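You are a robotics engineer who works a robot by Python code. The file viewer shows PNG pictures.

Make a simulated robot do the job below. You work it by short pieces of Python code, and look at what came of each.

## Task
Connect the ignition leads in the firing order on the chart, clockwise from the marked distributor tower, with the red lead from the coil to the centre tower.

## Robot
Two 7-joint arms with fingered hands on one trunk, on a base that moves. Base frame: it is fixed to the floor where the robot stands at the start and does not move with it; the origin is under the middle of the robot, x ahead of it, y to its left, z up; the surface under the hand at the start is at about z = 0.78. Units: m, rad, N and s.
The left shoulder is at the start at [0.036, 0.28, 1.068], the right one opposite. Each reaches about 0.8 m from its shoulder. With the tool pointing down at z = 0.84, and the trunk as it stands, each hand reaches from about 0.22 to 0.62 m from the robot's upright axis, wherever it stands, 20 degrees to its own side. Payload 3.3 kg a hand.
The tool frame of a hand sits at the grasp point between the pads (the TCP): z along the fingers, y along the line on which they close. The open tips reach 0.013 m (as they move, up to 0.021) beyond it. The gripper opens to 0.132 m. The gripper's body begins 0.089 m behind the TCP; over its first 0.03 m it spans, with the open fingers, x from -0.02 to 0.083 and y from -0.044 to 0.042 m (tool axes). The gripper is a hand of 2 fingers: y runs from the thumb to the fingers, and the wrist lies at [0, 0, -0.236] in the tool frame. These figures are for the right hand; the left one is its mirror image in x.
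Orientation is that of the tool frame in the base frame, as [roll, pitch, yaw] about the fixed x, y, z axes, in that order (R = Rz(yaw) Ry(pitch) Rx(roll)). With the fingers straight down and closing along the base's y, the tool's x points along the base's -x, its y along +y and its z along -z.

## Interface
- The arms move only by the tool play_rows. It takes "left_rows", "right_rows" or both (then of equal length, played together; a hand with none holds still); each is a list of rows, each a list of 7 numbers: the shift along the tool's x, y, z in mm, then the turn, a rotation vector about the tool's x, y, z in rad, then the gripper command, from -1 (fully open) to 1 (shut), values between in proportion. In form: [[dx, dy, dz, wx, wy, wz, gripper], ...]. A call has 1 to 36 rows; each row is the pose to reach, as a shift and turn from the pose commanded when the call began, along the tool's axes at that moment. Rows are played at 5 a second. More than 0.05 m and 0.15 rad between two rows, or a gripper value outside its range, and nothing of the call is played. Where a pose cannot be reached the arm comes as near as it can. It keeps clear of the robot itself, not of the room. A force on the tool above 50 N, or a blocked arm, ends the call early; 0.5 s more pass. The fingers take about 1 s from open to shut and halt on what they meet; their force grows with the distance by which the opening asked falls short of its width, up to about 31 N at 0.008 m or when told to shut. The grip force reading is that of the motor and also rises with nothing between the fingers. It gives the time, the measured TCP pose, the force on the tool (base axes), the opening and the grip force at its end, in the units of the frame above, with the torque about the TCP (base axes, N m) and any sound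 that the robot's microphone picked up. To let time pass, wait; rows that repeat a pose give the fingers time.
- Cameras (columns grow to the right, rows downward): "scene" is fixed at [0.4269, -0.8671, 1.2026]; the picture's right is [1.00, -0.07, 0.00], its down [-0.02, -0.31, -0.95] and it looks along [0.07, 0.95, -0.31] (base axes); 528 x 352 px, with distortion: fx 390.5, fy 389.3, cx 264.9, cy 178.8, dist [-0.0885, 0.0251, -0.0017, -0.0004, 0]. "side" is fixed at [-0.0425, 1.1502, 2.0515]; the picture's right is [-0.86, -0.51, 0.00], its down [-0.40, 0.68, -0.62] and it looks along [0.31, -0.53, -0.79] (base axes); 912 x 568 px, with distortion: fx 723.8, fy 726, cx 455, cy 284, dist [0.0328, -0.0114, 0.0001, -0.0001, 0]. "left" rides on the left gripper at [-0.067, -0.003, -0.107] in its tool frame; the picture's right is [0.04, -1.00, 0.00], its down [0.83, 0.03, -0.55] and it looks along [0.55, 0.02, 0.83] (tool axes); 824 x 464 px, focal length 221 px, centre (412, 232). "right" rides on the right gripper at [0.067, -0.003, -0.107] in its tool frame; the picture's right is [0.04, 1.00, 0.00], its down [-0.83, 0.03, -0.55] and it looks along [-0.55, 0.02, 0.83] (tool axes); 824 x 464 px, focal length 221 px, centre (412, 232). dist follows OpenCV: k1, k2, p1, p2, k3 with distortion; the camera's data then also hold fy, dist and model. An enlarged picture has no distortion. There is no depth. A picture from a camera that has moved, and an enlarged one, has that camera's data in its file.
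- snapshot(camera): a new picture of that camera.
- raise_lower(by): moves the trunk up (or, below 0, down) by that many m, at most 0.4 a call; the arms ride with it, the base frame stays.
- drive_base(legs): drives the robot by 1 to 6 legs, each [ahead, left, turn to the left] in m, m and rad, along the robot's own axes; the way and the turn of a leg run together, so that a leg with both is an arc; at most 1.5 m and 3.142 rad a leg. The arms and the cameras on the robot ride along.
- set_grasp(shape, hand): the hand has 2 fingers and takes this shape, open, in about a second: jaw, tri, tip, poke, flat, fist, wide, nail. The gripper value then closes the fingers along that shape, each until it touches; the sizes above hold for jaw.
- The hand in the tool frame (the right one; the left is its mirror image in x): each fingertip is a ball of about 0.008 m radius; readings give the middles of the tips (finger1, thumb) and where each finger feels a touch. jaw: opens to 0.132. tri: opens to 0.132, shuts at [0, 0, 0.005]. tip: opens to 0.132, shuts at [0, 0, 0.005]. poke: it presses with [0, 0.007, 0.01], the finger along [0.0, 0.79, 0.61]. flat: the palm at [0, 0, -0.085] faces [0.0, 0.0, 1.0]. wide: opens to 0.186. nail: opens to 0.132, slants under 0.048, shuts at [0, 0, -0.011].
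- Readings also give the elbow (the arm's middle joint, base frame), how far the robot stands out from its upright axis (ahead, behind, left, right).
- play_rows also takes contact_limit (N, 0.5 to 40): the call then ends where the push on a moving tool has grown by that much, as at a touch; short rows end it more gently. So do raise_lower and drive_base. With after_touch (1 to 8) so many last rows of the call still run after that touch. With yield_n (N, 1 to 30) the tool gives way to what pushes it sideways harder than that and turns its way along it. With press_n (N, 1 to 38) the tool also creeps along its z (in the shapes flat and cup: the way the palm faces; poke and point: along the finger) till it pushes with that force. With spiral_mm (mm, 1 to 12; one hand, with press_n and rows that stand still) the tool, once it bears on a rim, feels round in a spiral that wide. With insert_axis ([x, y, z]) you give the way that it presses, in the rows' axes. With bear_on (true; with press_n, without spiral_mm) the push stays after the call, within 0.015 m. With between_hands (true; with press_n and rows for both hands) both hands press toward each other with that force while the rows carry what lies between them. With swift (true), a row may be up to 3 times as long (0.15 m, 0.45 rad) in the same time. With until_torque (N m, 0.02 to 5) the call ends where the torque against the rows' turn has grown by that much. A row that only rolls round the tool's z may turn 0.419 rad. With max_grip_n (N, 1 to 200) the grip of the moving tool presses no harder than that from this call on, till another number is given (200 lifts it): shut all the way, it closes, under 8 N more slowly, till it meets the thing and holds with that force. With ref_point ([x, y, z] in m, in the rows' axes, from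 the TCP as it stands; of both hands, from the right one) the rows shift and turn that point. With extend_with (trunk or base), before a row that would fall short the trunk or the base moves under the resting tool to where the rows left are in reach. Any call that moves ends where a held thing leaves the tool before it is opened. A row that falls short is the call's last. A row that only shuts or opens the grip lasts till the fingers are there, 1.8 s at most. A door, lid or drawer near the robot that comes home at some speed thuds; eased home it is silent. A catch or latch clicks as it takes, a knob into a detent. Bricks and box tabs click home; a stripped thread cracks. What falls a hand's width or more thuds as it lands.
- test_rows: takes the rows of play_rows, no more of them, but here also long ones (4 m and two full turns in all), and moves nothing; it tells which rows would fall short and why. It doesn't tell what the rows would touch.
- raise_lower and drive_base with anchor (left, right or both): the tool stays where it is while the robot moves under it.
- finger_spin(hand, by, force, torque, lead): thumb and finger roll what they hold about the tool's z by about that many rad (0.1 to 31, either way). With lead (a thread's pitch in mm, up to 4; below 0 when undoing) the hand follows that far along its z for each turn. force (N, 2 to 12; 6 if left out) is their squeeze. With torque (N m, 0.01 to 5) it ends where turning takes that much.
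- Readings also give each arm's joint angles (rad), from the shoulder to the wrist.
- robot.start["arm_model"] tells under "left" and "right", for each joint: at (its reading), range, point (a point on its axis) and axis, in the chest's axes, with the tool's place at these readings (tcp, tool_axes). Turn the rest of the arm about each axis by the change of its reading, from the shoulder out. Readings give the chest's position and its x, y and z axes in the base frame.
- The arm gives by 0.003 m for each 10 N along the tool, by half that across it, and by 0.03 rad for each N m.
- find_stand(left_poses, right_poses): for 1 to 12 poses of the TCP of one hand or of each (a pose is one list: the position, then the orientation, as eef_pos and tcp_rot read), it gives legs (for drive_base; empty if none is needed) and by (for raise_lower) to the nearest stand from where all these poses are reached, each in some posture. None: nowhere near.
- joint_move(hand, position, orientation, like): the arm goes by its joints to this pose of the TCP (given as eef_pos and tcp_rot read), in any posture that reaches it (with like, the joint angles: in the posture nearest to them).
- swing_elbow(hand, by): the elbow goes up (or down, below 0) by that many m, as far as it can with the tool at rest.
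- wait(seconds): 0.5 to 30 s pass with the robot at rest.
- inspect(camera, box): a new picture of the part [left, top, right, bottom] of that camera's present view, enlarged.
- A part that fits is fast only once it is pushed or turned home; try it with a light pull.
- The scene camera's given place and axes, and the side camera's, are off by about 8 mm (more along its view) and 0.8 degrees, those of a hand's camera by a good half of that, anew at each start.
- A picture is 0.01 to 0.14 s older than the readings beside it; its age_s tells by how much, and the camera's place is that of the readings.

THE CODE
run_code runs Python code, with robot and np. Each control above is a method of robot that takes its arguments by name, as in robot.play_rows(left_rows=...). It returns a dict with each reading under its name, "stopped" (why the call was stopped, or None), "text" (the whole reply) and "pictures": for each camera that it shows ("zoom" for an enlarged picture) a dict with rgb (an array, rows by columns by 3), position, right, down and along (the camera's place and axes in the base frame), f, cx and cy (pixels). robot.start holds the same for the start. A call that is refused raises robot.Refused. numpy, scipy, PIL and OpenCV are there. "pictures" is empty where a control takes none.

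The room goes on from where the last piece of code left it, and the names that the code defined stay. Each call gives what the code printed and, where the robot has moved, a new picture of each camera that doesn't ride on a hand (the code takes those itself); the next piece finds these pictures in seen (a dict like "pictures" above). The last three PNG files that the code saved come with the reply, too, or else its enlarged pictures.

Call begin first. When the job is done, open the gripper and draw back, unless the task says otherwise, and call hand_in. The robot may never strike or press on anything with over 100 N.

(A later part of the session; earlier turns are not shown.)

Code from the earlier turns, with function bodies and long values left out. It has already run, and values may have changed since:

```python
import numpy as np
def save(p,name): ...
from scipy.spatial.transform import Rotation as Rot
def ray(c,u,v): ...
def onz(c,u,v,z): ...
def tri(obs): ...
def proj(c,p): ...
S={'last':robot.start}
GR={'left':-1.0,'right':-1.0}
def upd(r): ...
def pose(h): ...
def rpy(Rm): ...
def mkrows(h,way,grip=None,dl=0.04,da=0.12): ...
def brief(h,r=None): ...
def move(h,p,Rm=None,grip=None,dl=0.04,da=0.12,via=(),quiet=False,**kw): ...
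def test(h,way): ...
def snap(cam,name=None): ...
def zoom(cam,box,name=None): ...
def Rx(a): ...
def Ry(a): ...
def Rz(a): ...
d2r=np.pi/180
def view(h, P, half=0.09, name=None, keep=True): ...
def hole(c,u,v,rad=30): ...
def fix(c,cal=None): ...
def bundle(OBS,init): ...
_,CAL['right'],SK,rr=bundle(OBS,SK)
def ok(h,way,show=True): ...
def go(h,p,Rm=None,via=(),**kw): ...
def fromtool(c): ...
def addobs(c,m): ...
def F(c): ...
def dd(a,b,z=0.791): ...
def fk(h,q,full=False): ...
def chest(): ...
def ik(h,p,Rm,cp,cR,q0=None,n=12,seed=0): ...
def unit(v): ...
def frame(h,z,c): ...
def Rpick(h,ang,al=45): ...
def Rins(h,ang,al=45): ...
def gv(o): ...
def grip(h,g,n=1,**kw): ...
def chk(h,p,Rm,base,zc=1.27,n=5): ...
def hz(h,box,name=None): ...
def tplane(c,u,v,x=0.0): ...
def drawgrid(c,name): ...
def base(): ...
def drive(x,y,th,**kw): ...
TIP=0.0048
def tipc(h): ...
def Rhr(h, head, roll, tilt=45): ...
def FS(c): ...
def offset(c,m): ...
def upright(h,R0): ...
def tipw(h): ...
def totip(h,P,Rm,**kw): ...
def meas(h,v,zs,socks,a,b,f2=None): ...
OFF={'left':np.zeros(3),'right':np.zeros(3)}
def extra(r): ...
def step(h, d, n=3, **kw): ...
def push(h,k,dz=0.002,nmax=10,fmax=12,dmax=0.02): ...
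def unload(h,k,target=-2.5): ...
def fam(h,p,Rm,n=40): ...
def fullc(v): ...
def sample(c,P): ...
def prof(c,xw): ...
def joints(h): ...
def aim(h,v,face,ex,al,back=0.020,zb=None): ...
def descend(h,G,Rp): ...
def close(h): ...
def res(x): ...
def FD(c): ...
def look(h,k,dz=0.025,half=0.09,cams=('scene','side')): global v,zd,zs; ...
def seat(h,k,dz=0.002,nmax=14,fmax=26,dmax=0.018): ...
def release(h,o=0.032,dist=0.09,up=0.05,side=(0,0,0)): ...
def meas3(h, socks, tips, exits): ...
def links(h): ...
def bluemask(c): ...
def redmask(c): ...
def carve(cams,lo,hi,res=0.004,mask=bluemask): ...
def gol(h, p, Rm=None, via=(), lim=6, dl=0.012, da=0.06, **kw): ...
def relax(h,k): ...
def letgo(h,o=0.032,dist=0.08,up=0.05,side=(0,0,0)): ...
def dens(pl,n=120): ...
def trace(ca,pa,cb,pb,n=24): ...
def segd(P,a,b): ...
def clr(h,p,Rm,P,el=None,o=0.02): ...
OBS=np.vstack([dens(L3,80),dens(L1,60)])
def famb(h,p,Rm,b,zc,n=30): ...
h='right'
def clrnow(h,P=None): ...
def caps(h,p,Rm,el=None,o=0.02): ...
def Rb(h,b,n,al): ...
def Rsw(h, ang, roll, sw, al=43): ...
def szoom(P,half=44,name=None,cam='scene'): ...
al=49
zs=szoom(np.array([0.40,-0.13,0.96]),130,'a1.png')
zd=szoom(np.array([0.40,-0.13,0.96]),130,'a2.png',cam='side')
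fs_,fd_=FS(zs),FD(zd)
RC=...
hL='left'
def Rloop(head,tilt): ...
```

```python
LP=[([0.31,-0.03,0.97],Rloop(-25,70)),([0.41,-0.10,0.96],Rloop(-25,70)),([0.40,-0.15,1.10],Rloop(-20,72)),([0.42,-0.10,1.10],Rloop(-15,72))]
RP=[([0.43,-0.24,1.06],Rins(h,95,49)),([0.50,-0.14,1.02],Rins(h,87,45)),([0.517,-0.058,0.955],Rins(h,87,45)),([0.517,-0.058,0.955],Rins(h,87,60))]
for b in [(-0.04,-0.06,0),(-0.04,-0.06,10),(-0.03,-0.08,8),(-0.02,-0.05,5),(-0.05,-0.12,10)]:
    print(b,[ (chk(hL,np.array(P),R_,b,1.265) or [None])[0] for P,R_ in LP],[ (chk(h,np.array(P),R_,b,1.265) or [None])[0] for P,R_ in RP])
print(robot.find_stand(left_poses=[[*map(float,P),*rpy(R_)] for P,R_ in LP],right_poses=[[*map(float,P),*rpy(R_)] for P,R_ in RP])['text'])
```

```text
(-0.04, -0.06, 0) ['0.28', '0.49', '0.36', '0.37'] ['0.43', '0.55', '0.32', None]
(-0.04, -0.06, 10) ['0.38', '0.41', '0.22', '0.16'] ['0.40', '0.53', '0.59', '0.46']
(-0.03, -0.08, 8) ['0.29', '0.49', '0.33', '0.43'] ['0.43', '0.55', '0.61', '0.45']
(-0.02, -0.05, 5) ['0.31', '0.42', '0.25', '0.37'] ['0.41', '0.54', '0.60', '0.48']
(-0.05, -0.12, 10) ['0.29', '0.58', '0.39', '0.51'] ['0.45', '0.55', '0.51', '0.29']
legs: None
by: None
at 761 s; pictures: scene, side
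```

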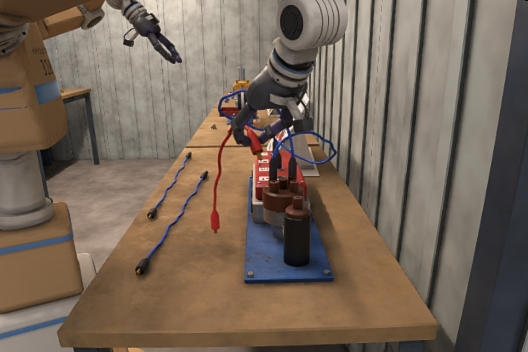

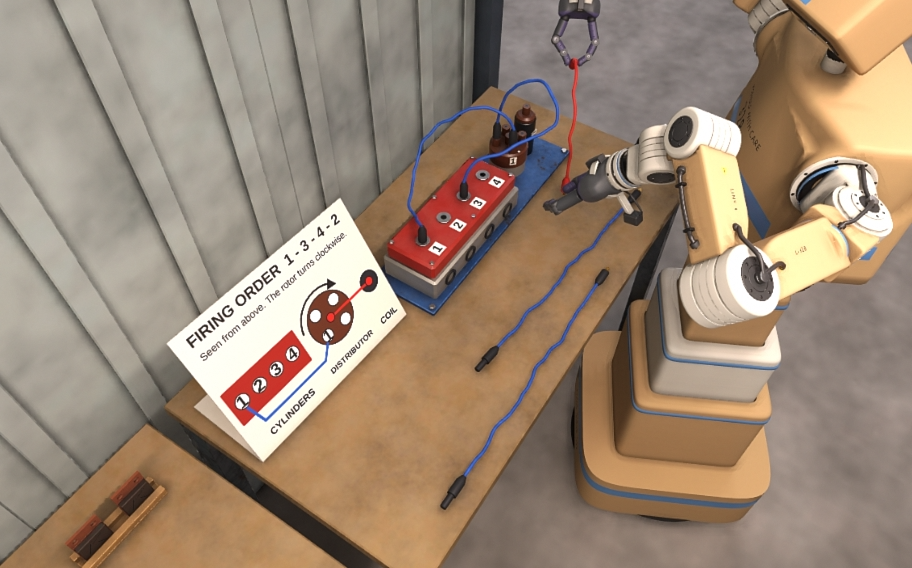

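```python
def fs(L=None,R=None):
    kw={}
    if L: kw['left_poses']=[[*map(float,P),*map(float,rpy(R_))] for P,R_ in L]
    if R: kw['right_poses']=[[*map(float,P),*map(float,rpy(R_))] for P,R_ in R]
    r=robot.find_stand(**kw); out=r['text'].replace('\n',' ')
    if r.get('legs') is not None:
        b=base().copy()
        for l in r['legs']:
            n=20
            for i in range(n):
                d=Rz(b[2]+l[2]/n/2)@np.array([l[0]/n,l[1]/n,0]); b+=[d[0],d[1],l[2]/n]
        out+=' -> %.3f %.3f %.0f'%(b[0],b[1],b[2]/d2r)
    return out
for x in LP: print(fs([x]))
print('R',fs(None,RP[:3]))
LP2=[([0.34,-0.04,1.0],Rloop(-30,55)),([0.41,-0.10,0.96],Rloop(-30,55)),([0.41,-0.14,1.08],Rloop(-30,55)),([0.42,-0.11,1.09],Rloop(-20,55))]
print('L2',fs(LP2)); print('both',fs(LP2,RP[:3]))
```

```text
legs: [] by: 0.0 -> -0.071 -0.037 25
legs: [] by: -0.1 -> -0.071 -0.037 25
legs: [[0.0, 0.0, -0.262]] by: 0.0 -> -0.071 -0.037 10
legs: [[0.0, 0.0, -0.262]] by: 0.0 -> -0.071 -0.037 10
R legs: [] by: -0.1 -> -0.071 -0.037 25
L2 legs: [[0.0, 0.0, -0.262]] by: 0.0 -> -0.071 -0.037 10
both legs: [[0.0, 0.0, -0.262]] by: 0.0 -> -0.071 -0.037 10
at 761 s; pictures: scene, side
```

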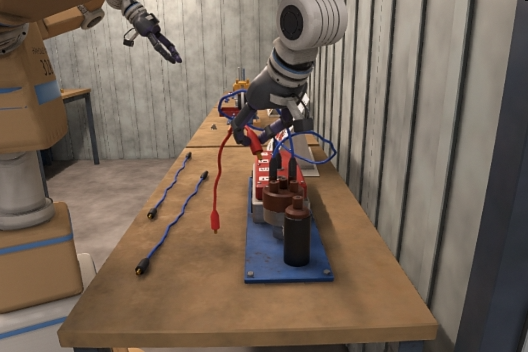

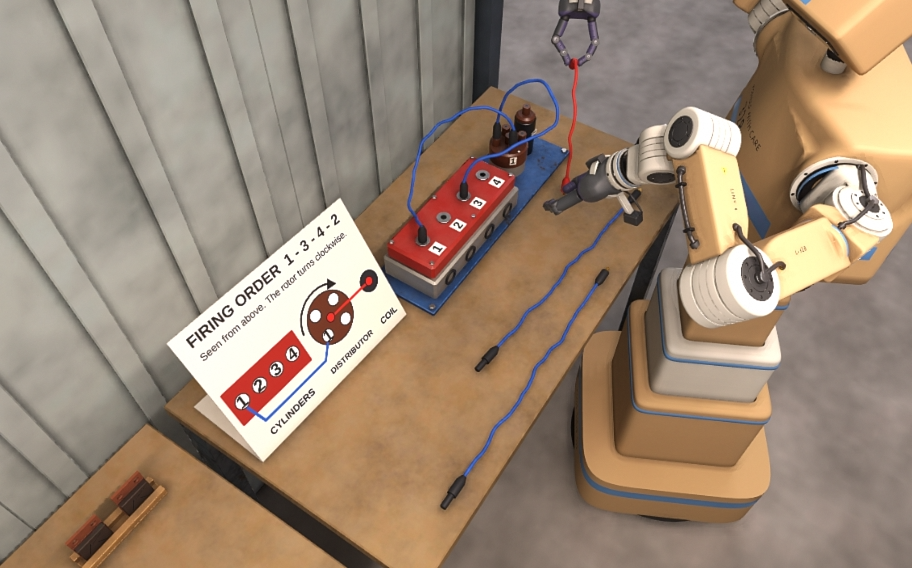

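```python
gol(h,[0.43,-0.255,1.065],Rins(h,100,al),lim=4,da=0.05); joints(h)
drive(-0.06,-0.06,8,anchor='right'); joints(h); joints(hL)
wayL=[([0.30,0.12,1.10],Rloop(-30,55)),([0.30,-0.03,1.0],Rloop(-30,60))]
print(ok(hL,wayL))
for q,Rq in wayL:
    gol(hL,q,Rq,lim=4,dl=0.02); clrnow(hL)
grip(hL,gv(0.06),3)
vl=view(hL,[0.39,-0.12,0.96],0.16,'a0.png',keep=False)
zs=szoom(np.array([0.38,-0.13,0.96]),130,'a1.png'); zd=szoom(np.array([0.38,-0.13,0.96]),130,'a2.png',cam='side')
```

```text
right t 763.1 pos [0.4306, -0.2545, 1.0653] rot [-3.141, 0.72, -1.395] F [0.3, 0.2, 0.0] T [-0.01, -0.01, 0.01] open 0.0176 gf 31.0 stop None
right [2.058, 1.389, -1.944, 1.58, -1.293, 0.719, -0.988] elbow [0.2549, -0.5073, 1.2863]
base [-0.0597, -0.06, 0.138] stop None L [0.3448, 0.178, 1.1808] R [0.4308, -0.2549, 1.0657]
right [1.869, 0.824, -1.915, 1.295, -1.07, 0.855, -0.916] elbow [0.242, -0.499, 1.3135]
left [1.861, 0.801, -1.175, 2.166, -1.461, 0.0, 0.817] elbow [0.1053, 0.4391, 1.3301]
left hand would fall short: row 2, 3 (row 2: joint 4 at its end (1 is at the shoulder); short by 0.036 m and 0.087 rad; another posture of the arm reaches the last pose; with extend_with the robot looks for a place from which the rows are in reach)
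left fingertips at the last pose, as now bent (base frame): [[0.29, -0.054, 0.996], [0.315, -0.008, 0.997]]
False
left hand would fall short: row 2 (row 2: joint 4 at its end (1 is at the shoulder); short by 0.036 m and 0.087 rad; the last pose is in reach with the trunk moved by 0.1 m; with extend_with the robot looks for a place from which the rows are in reach)
left fingertips at the last pose, as now bent (base frame): [[0.29, 0.096, 1.096], [0.315, 0.142, 1.096]]
Traceback (most recent call last):
  File "code147", line 6, in <module>
    gol(hL,q,Rq,lim=4,dl=0.02); clrnow(hL)
    ~~~^^^^^^^^^^^^^^^^^^^^^^^
  File "code93", line 5, in gol
    if not ok(h,[(q,Rq)]): raise RuntimeError('not reachable')
                           ^^^^^^^^^^^^^^^^^^^^^^^^^^^^^^^^^^^
RuntimeError: not reachable
at 767 s; pictures: scene, side
```

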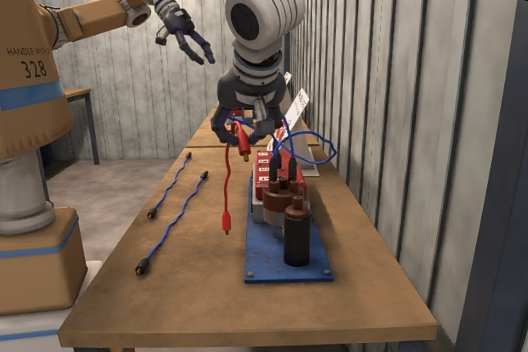

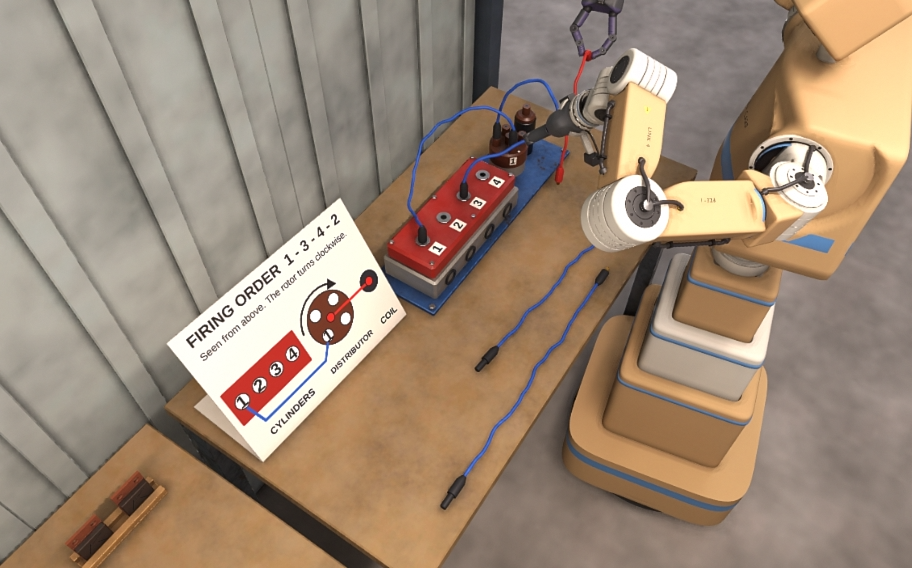

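```python
def pathclr(h,way,P=None,o=None):
    p0,R0=pose(h); out=[]
    o=S['last'][h+'_opening'] if o is None else o
    for q,Rq in way:
        rv=Rot.from_matrix(R0.T@Rq).as_rotvec(); best=(9,'')
        for s in np.linspace(0,1,9):
            c=clr(h,p0+(np.array(q)-p0)*s,R0@Rot.from_rotvec(rv*s).as_matrix(),OBS if P is None else P,None,o)
            best=min(best,min((b,a) for a,b in c.items()))
        out.append(best); p0,R0=np.array(q,float),Rq
    print('path clearance',out)
for wayL in [[([0.33,0.08,1.14],Rloop(-25,42)),([0.32,-0.02,1.08],Rloop(-25,48)),([0.33,-0.06,0.98],Rloop(-28,58))],
             [([0.33,0.17,1.05],Rloop(-25,42)),([0.33,0.08,0.97],Rloop(-25,50)),([0.33,-0.05,0.96],Rloop(-28,58))]]:
    print(ok(hL,wayL)); pathclr(hL,wayL)
```

```text
True
path clearance [(0.084, 'ftip'), (0.039, 'ttip'), (0.041, 'ttip')]
True
path clearance [(0.126, 'fmid'), (0.102, 'ftip'), (0.092, 'tprox')]
at 767 s; pictures: scene, side
```

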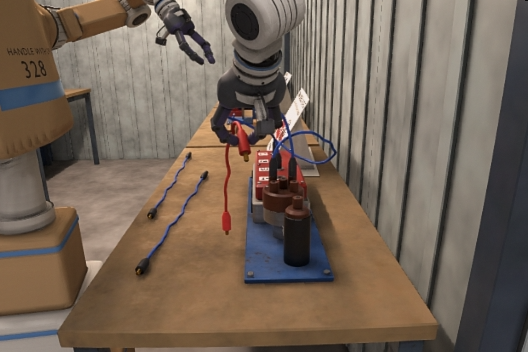

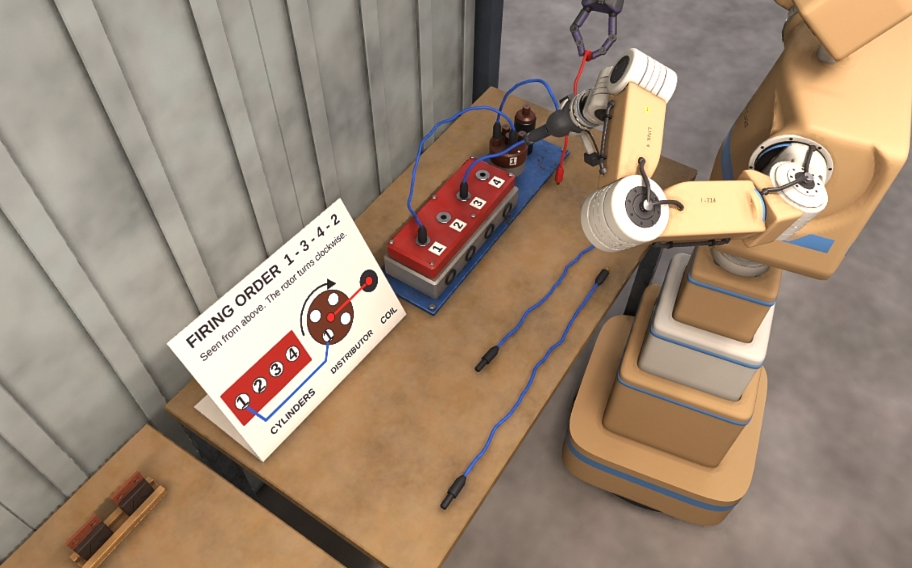

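```python
for q,Rq in wayL:
    gol(hL,q,Rq,lim=4,dl=0.02); joints(hL)
grip(hL,gv(0.06),3)
vl=view(hL,[0.39,-0.11,0.95],0.18,'a0.png',keep=False)
zs=szoom(np.array([0.38,-0.13,0.96]),130,'a1.png'); zd=szoom(np.array([0.38,-0.13,0.96]),130,'a2.png',cam='side')
```

```text
left t 773.0 pos [0.3293, 0.1704, 1.0489] rot [3.141, -0.731, -0.439] F [0.6, -0.4, 0.8] T [0.01, -0.04, -0.02] open 0.0371 gf 0.0 stop None
left [1.672, 0.881, -1.531, 2.368, -1.131, -0.449, 0.819] elbow [0.0939, 0.4547, 1.2773]
left t 778.3 pos [0.3297, 0.0814, 0.9711] rot [-3.135, -0.867, -0.437] F [0.0, 0.6, -0.2] T [-0.01, -0.01, 0.01] open 0.0371 gf 0.1 stop None
left [1.244, 0.63, -1.6, 2.269, -0.798, -1.023, 0.529] elbow [0.1358, 0.4005, 1.1803]
left t 784.0 pos [0.3308, -0.051, 0.9591] rot [3.141, -1.019, -0.487] F [-0.1, -0.4, 0.8] T [0.0, -0.05, 0.01] open 0.0371 gf 0.1 stop None
left [1.267, 0.225, -1.991, 2.049, 0.049, -1.232, 0.058] elbow [0.1855, 0.2978, 1.1598]
left t 785.1 pos [0.3305, -0.051, 0.9591] rot [3.139, -1.019, -0.487] F [1.0, 0.0, 0.6] T [-0.02, -0.01, -0.02] open 0.0601 gf 0.0 stop None
  tips [[0.0002, 0.0384, 0.0055], [0.0004, -0.0382, 0.0039]]
at 785 s; pictures: scene, side, a0.png, a1.png, a2.png
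```

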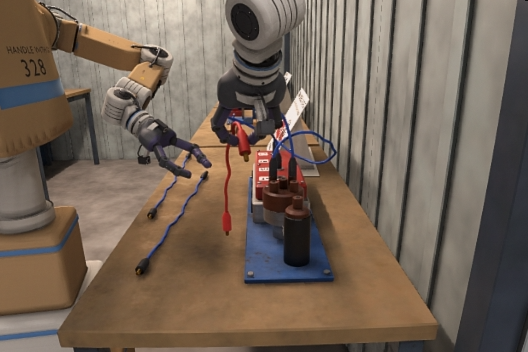

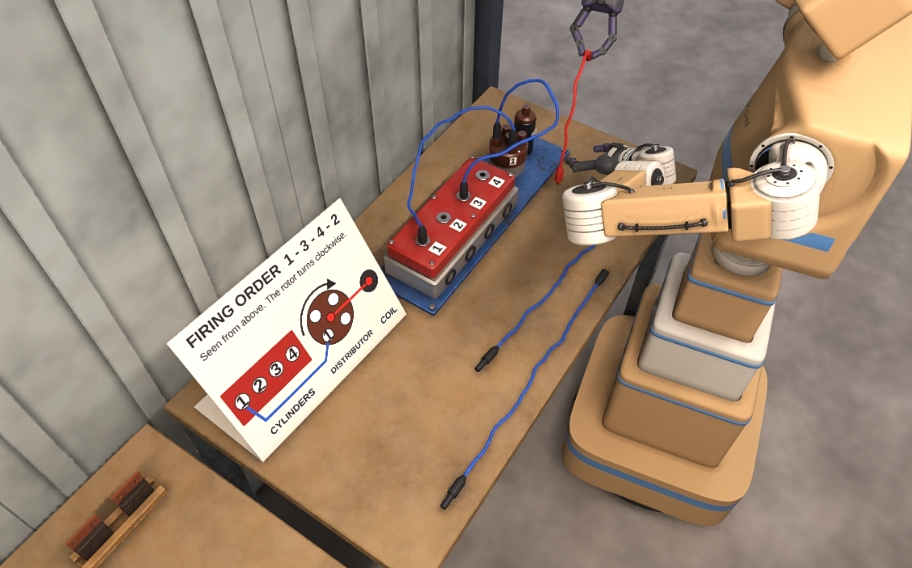

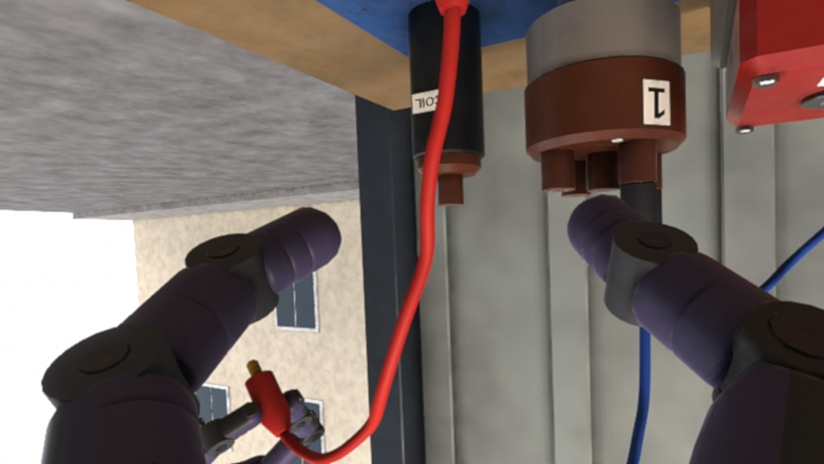

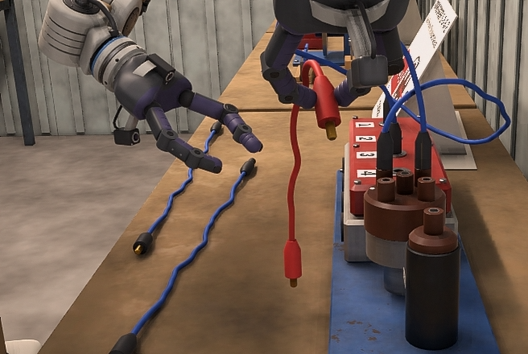

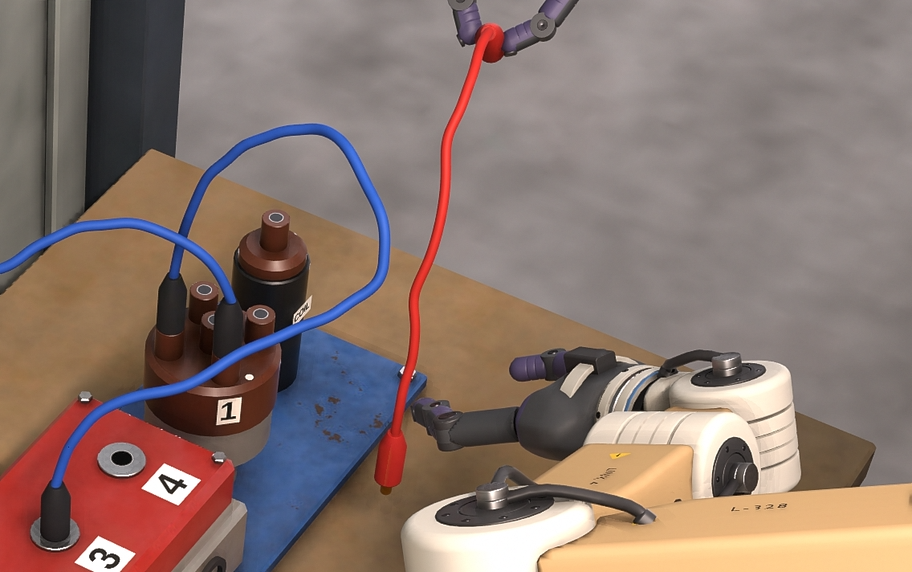

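```python
RC=trace(FS(zs),[(297,110),(294,135),(297,160),(291,190),(292,215),(293,238)],F(vl),[(373,420),(400,330),(425,265),(430,180),(445,100),(452,15)],n=8); print(RC.round(3))
Pc=RC[np.argmin(np.abs(RC[:,2]-0.975))]; Rl=Rloop(-28,60)
tgt=Pc+Rl[:,2]*0.032; print(tgt)
gol(hL,tgt,Rl,via=[(tgt-Rl[:,2]*0.06,Rl)],lim=3); clrnow(hL)
vl=view(hL,tipc(hL)-Rl[:,2]*0.02,0.12,'a0.png',keep=False)
```

```text
[[ 0.401 -0.143  1.035]
 [ 0.401 -0.131  1.013]
 [ 0.399 -0.12   0.991]
 [ 0.4   -0.109  0.968]
 [ 0.395 -0.103  0.944]
 [ 0.392 -0.096  0.92 ]
 [ 0.392 -0.09   0.895]
 [ 0.392 -0.085  0.871]]
[ 0.4244 -0.122   0.9518]
left t 791.3 pos [0.4251, -0.1223, 0.9519] rot [3.139, -1.051, -0.484] F [0.2, -0.3, 0.4] T [-0.03, 0.03, 0.02] open 0.0601 gf 0.1 stop None
clear {'ftip': 0.149, 'fmid': 0.157, 'fprox': 0.145, 'ttip': 0.068, 'tmid': 0.066, 'tprox': 0.072, 'palm': 0.085, 'cam': 0.137, 'wr': 0.072, 'fore': 0.084}
left [1.183, -0.003, -1.773, 1.52, -0.133, -0.949, 0.047] elbow [0.1888, 0.2281, 1.1454]
at 791 s; pictures: scene, side, a0.png
```

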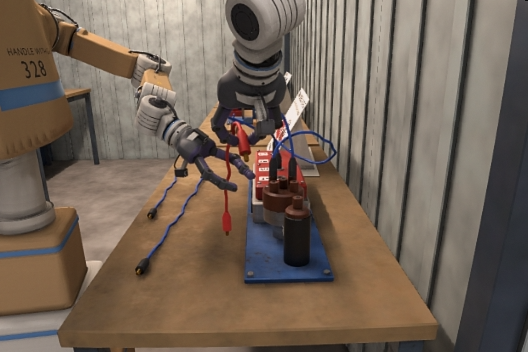

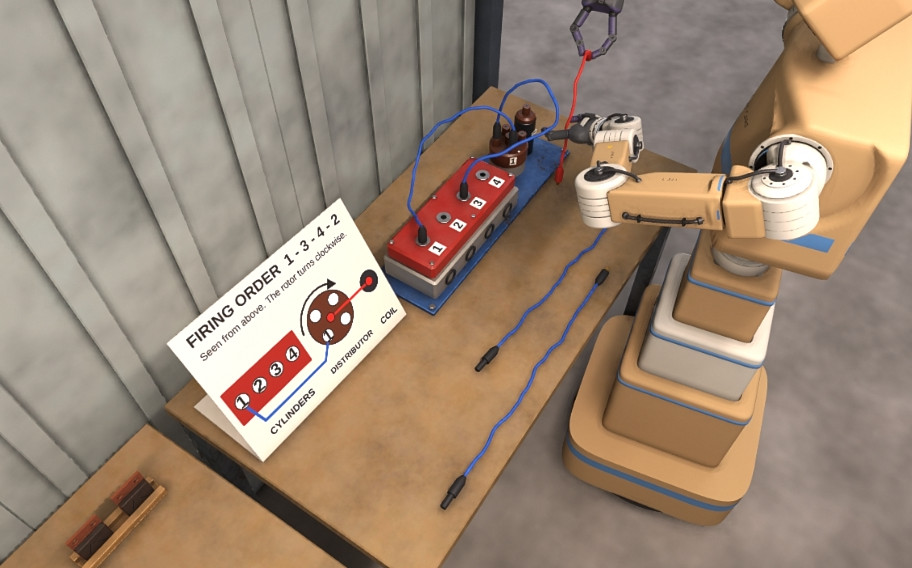

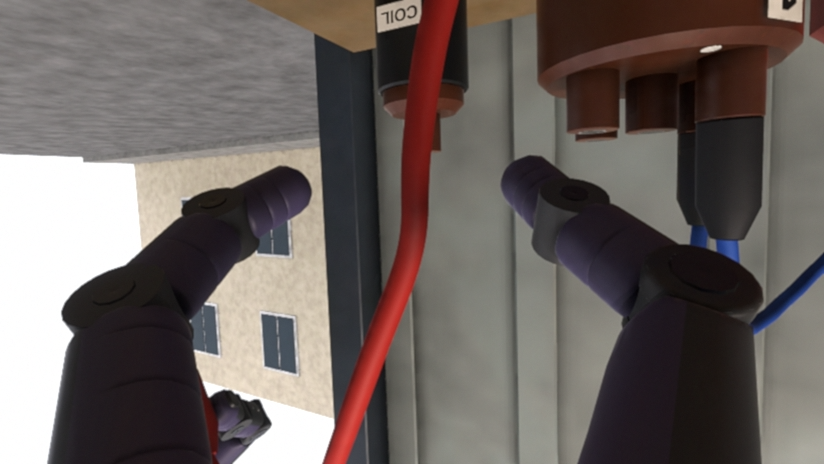

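```python
grip(hL,1.0,3)
def handpts(h):
    p,Rm=pose(h); return np.vstack([dens([a,b],6) for a,b,r in caps(h,p,Rm,None,S['last'][h+'_opening']).values()])
gol(hL,[0.40,-0.14,0.98],Rloop(-25,62),lim=3)
gol(h,[0.49,-0.225,1.045],Rins(h,92,al),lim=3)
gol(hL,[0.395,-0.165,1.05],Rloop(-25,65),lim=3); clrnow(hL)
gol(h,[0.505,-0.17,1.015],Rins(h,88,al),lim=3)
zs=szoom(np.array([0.44,-0.15,1.0]),110,'a1.png'); zd=szoom(np.array([0.44,-0.15,1.0]),110,'a2.png',cam='side')
vl=view(hL,tipc(hL)+[0.05,0,-0.01],0.18,'a0.png',keep=False)
```

```text
left t 795.2 pos [0.4249, -0.1223, 0.9521] rot [3.139, -1.051, -0.484] F [-0.5, 0.0, -0.1] T [-0.01, 0.0, -0.01] open 0.0 gf 31.8 stop None
  tips [[-0.0001, 0.0065, 0.0049], [0.0001, -0.0028, 0.0039]]
left t 797.2 pos [0.399, -0.1388, 0.9805] rot [3.134, -1.083, -0.44] F [-0.1, -0.2, 0.0] T [0.0, 0.03, 0.0] open 0.0 gf 31.0 stop None
right t 800.7 pos [0.4898, -0.224, 1.0446] rot [3.14, 0.714, -1.533] F [-0.1, -0.2, -0.4] T [0.0, 0.0, 0.03] open 0.0175 gf 30.5 stop None
left t 804.5 pos [0.3947, -0.1668, 1.0501] rot [3.138, -1.138, -0.429] F [0.1, 0.6, -0.5] T [-0.02, -0.02, 0.0] open 0.0 gf 31.3 stop None
clear {'ftip': 0.155, 'fmid': 0.162, 'fprox': 0.165, 'ttip': 0.126, 'tmid': 0.097, 'tprox': 0.096, 'palm': 0.105, 'cam': 0.135, 'wr': 0.117, 'fore': 0.137}
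left [1.161, -0.136, -1.536, 1.655, -0.274, -1.265, 0.005] elbow [0.1899, 0.1878, 1.147]
right t 807.8 pos [0.5052, -0.1697, 1.0154] rot [3.142, 0.721, -1.608] F [0.0, -0.7, -0.6] T [0.01, -0.03, 0.03] open 0.0175 gf 31.4 stop None
at 810 s; pictures: scene, side, a1.png, a2.png, a0.png
```

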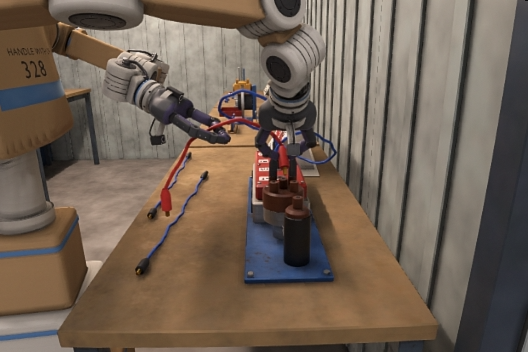

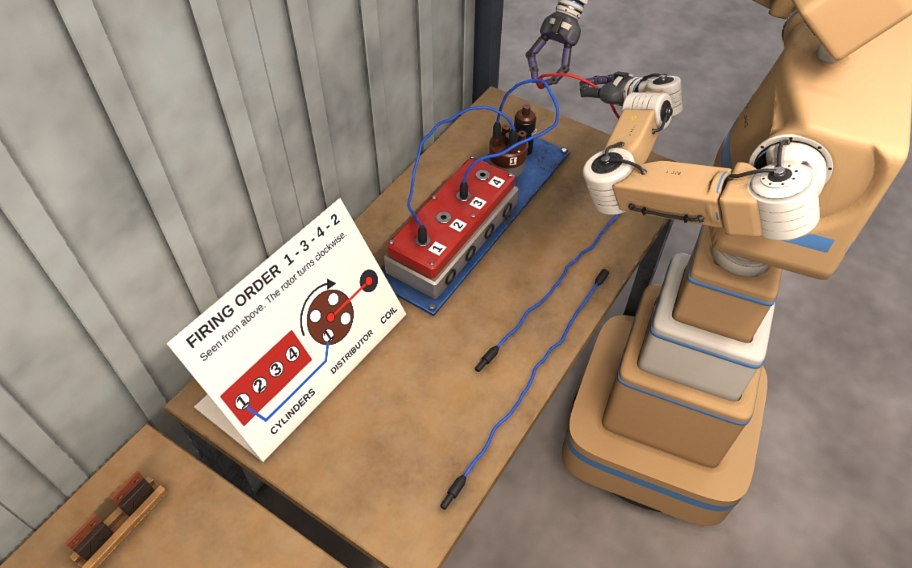

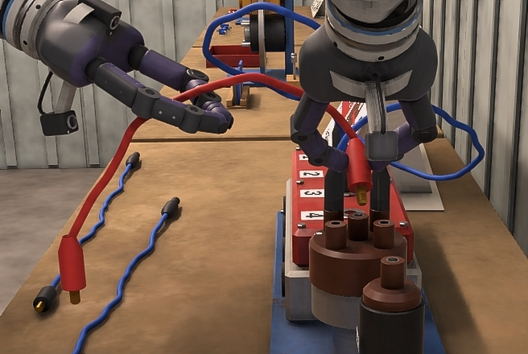

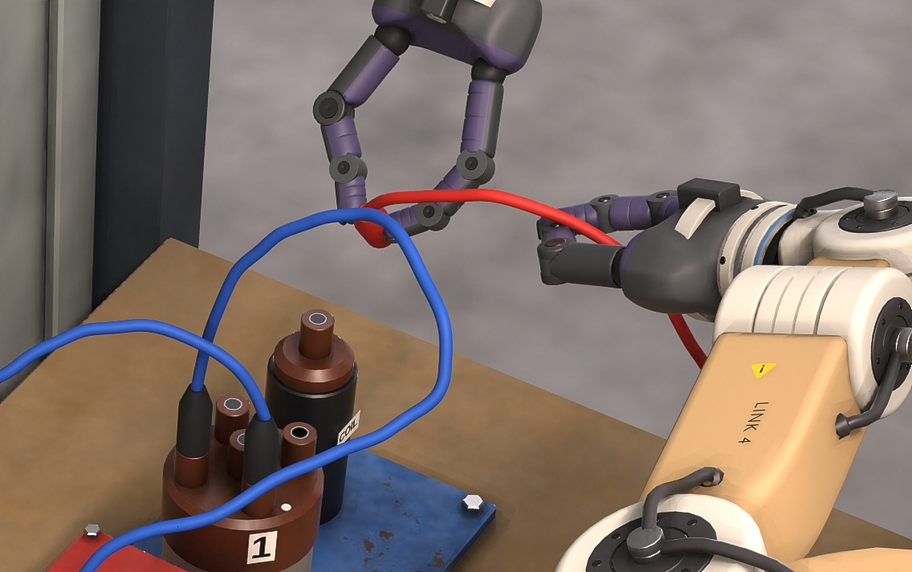

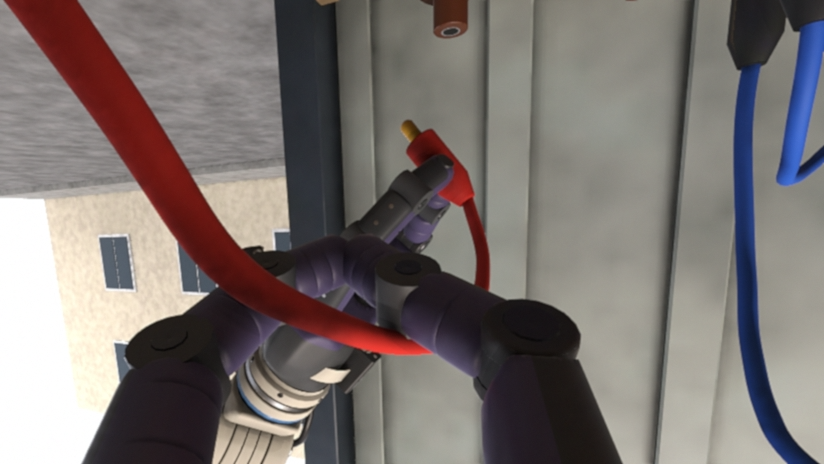

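```python
fl=F(vl); fl['position']=fl['position']-OFF['left']
tp,e=tri([(FS(zs),362,204),(fl,407,124)]); ex,e2=tri([(FS(zs),353,140),(fl,468,200)])
p,Rm=pose(h); print(tp,e,ex,e2,'axis',unit(tp-ex),'tool tip',Rm.T@(tp+OFF[h]-p),'ax',Rm.T@unit(tp-ex))
print('coil in left',proj(fl,SK['coil']),'scene',proj(FS(zs),SK['coil']))
RT=Rins(h,88,49)
T0=SK['coil']+OFF[h]+[-0.002,0.0135,-0.007]
def arc(phi): return T0+0.035*np.array([0,np.sin(phi*d2r),np.cos(phi*d2r)])-RT[:,2]*TIP
print(arc(45),arc(0))
gol(h,arc(45)+[0,0.012,0.03],RT,lim=3)
gol(hL,[0.415,-0.16,1.06],Rloop(-22,65),lim=3)
gol(h,arc(45)+[0,0.006,0.0],RT,lim=2.5,dl=0.004)
zs=szoom(SK['coil']+[0,0,0.02],50,'a1.png')
vl=view(hL,SK['coil']+[0,0.01,0.02],0.10,'a0.png',keep=False)
```

```text
[ 0.503  -0.1888  0.9851] [1.1, 1.1] [ 0.4997 -0.1555  1.0272] [1.2, 1.2] axis [ 0.0624 -0.6195 -0.7825] tool tip [ 0.0353 -0.0016  0.0116] ax [ 0.9798 -0.0853  0.1806]
coil in left [456.518   29.5799] scene [393.0152 260.403 ]
[ 0.5326 -0.1337  0.9509] [ 0.5326 -0.1585  0.9611]
right t 816.5 pos [0.5325, -0.1215, 0.9815] rot [3.137, 0.713, -1.605] F [0.0, 0.9, 0.7] T [0.01, -0.04, 0.02] open 0.0176 gf 31.5 stop None
left t 818.1 pos [0.4155, -0.1604, 1.0598] rot [3.139, -1.13, -0.381] F [0.9, 0.5, 0.2] T [0.0, -0.05, 0.01] open 0.0 gf 31.1 stop None
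right t 820.5 pos [0.5329, -0.1292, 0.9509] rot [3.137, 0.713, -1.605] F [0.0, -0.1, 1.0] T [0.01, -0.03, -0.01] open 0.0176 gf 31.2 stop None
at 822 s; pictures: scene, side, a1.png, a0.png
```

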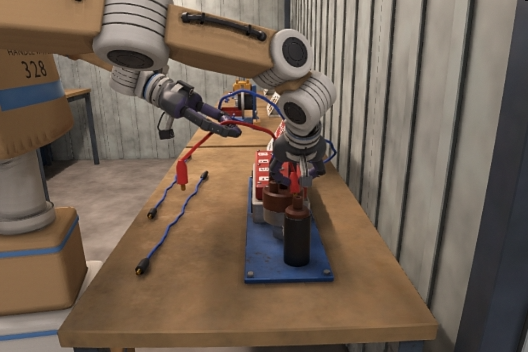

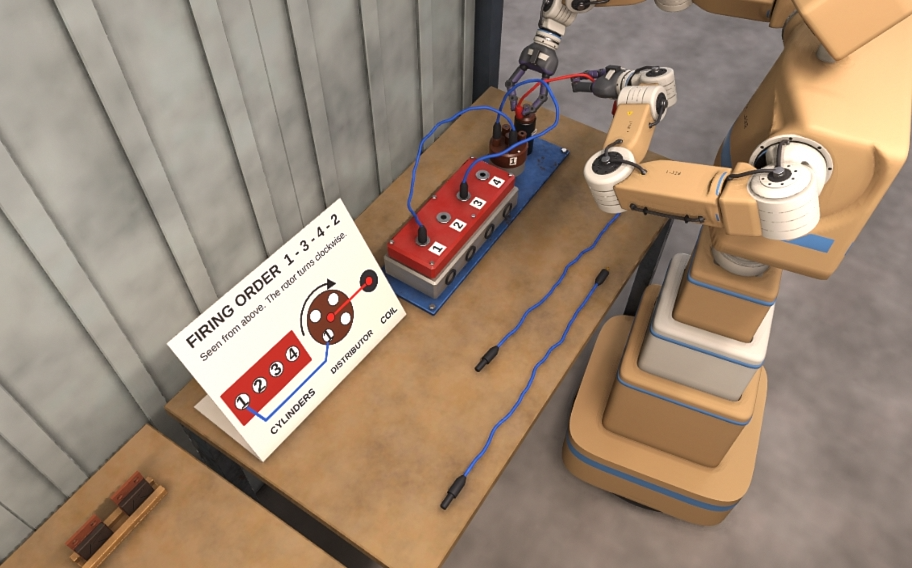

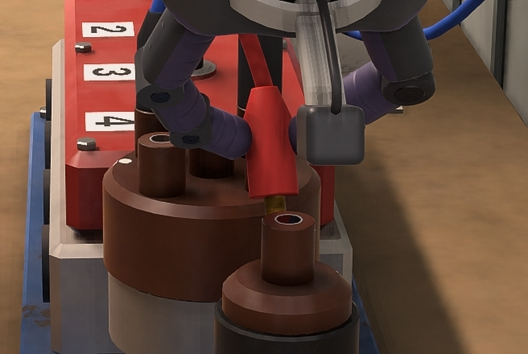

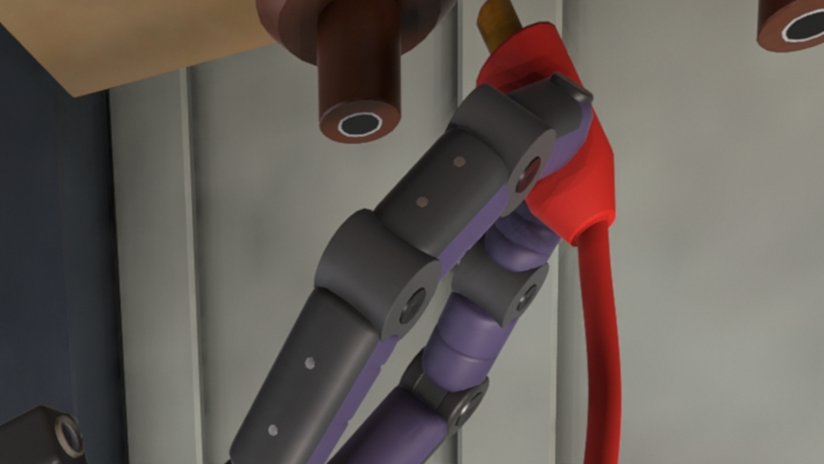

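```python
for phi in [30,20,10,2]:
    r=move(h,arc(phi)+[0,0,-0.001],RT,dl=0.002,contact_limit=4)
    if r['stopped']: break
zs=szoom(SK['coil']+[0,0,0.02],50,'a1.png')
vl=view(hL,SK['coil']+[0,0.01,0.02],0.10,'a2.png',keep=False)
v=view(h,tipc(h),0.08,'a0.png',keep=False)
```

```text
right t 826.4 pos [0.5326, -0.1414, 0.9552] rot [-3.135, 0.713, -1.609] F [-0.9, 0.1, 0.2] T [0.01, 0.01, 0.0] open 0.0176 gf 31.4 stop None
right t 827.5 pos [0.5331, -0.1474, 0.9584] rot [-3.136, 0.724, -1.599] F [0.0, 0.1, -1.1] T [0.0, 0.05, 0.02] open 0.0176 gf 30.9 stop None
right t 828.6 pos [0.5315, -0.1505, 0.9608] rot [3.134, 0.717, -1.608] F [0.5, 0.4, -0.6] T [0.04, 0.01, -0.02] open 0.0176 gf 31.1 stop None
right t 830.0 pos [0.5318, -0.1556, 0.9582] rot [-3.141, 0.713, -1.607] F [-0.5, 3.1, -0.5] T [0.15, 0.0, 0.01] open 0.0176 gf 31.5 stop None
at 832 s; pictures: scene, side, a1.png, a2.png, a0.png
```

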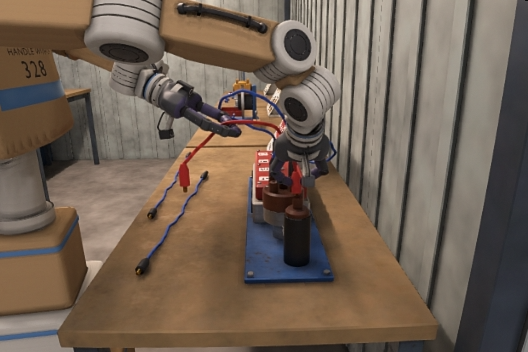

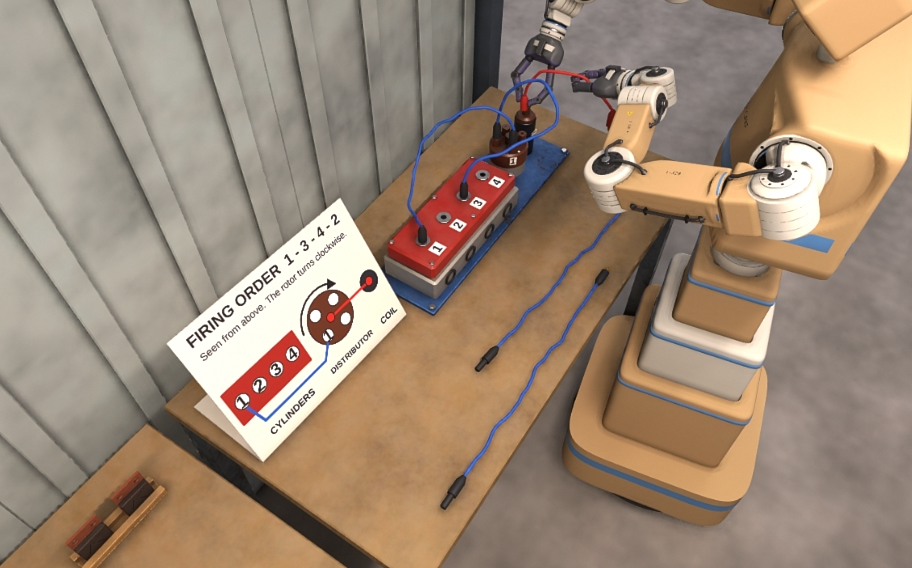

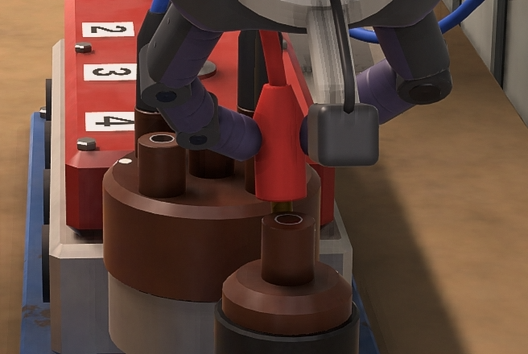

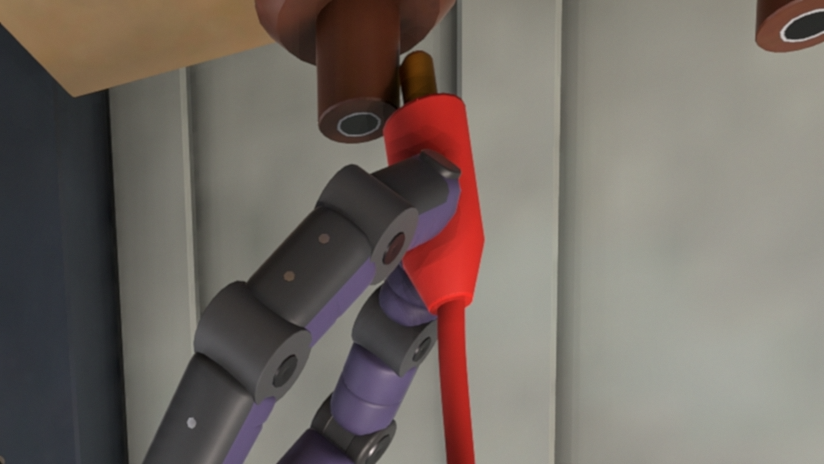

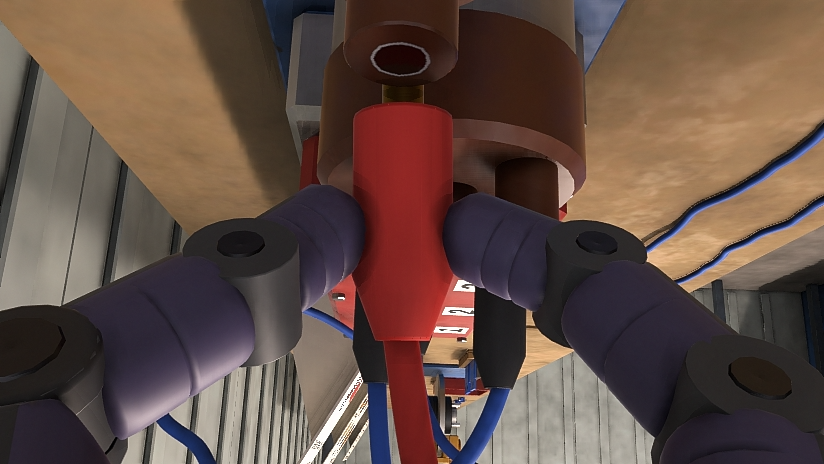

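```python
def move2(pR,RR,pL,RL,dl=0.012,da=0.06,lim=3):
    n=1
    for hh,p_,R_ in (('right',pR,RR),('left',pL,RL)):
        p0,R0=pose(hh); n=max(n,int(np.ceil(np.linalg.norm(np.array(p_)-p0)/dl)),int(np.ceil(np.linalg.norm(Rot.from_matrix(R0.T@R_).as_rotvec())/da)))
    rows={}
    for hh,p_,R_ in (('right',pR,RR),('left',pL,RL)):
        p0,R0=pose(hh); d=R0.T@(np.array(p_)-p0)*1000; rv=Rot.from_matrix(R0.T@R_).as_rotvec()
        rows[hh+'_rows']=[[*map(float,d*i/n),*map(float,rv*i/n),GR[hh]] for i in range(1,n+1)]
    t=robot.test_rows(**rows)['text']
    if 'fall short' in t: print(t); raise RuntimeError('not reachable')
    r=upd(robot.play_rows(**rows,contact_limit=lim)); brief('right'); brief('left'); print(extra(r))
    if r['stopped']: raise RuntimeError('stopped')
    return r
pathclr(hL,[([0.415,-0.115,1.075],Rloop(-18,65)),([0.42,-0.09,1.07],Rloop(-15,65))])
r=step(h,[0,-0.002,0],3); brief(h)
p,Rm=pose(h)
gol(h,p+[0,0.004,0.028],RT,via=[(p+[0,0.003,0.002],RT)],lim=5)
move2([0.518,-0.095,0.987],Rins(h,87,49),[0.415,-0.115,1.075],Rloop(-18,65)); clrnow(hL)
look(h,'C',dz=0.02,half=0.09,cams=('scene',))
vl=view(hL,SK['C']+[0,-0.02,0.03],0.10,'a2.png',keep=False)
```

```text
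path clearance [(0.04, 'tprox'), (0.023, 'tprox')]
right t 832.2 pos [0.5324, -0.1577, 0.9593] rot [-3.138, 0.714, -1.605] F [-0.6, 4.5, 2.3] T [0.16, 0.02, 0.0] open 0.0175 gf 30.3 stop None
right t 834.9 pos [0.5319, -0.1565, 0.9891] rot [-3.139, 0.715, -1.607] F [0.2, 0.4, -1.5] T [-0.03, -0.03, 0.0] open 0.0166 gf 30.9 stop None
right t 838.3 pos [0.5189, -0.0935, 0.9864] rot [3.14, 0.715, -1.617] F [0.6, 0.3, -0.3] T [-0.01, 0.01, 0.02] open 0.0171 gf 31.2 stop None
left t 838.3 pos [0.4154, -0.1141, 1.0761] rot [-3.12, -1.139, -0.331] F [0.4, 0.0, 0.0] T [-0.02, -0.02, 0.02] open 0.0 gf 30.4 stop None
[]
clear {'ftip': 0.092, 'fmid': 0.101, 'fprox': 0.117, 'ttip': 0.065, 'tmid': 0.039, 'tprox': 0.039, 'palm': 0.065, 'cam': 0.094, 'wr': 0.089, 'fore': 0.136}
left [1.108, -0.058, -1.374, 1.745, -0.365, -1.391, -0.037] elbow [0.1865, 0.2136, 1.1329]
hand: hole [419.3623 150.2962] tip [420.8251 133.9366]
scene: hole [289.3615 218.4959] tip [299.2961 202.988 ]
at 840 s; pictures: scene, side, a0.png, a1.png, a2.png
```

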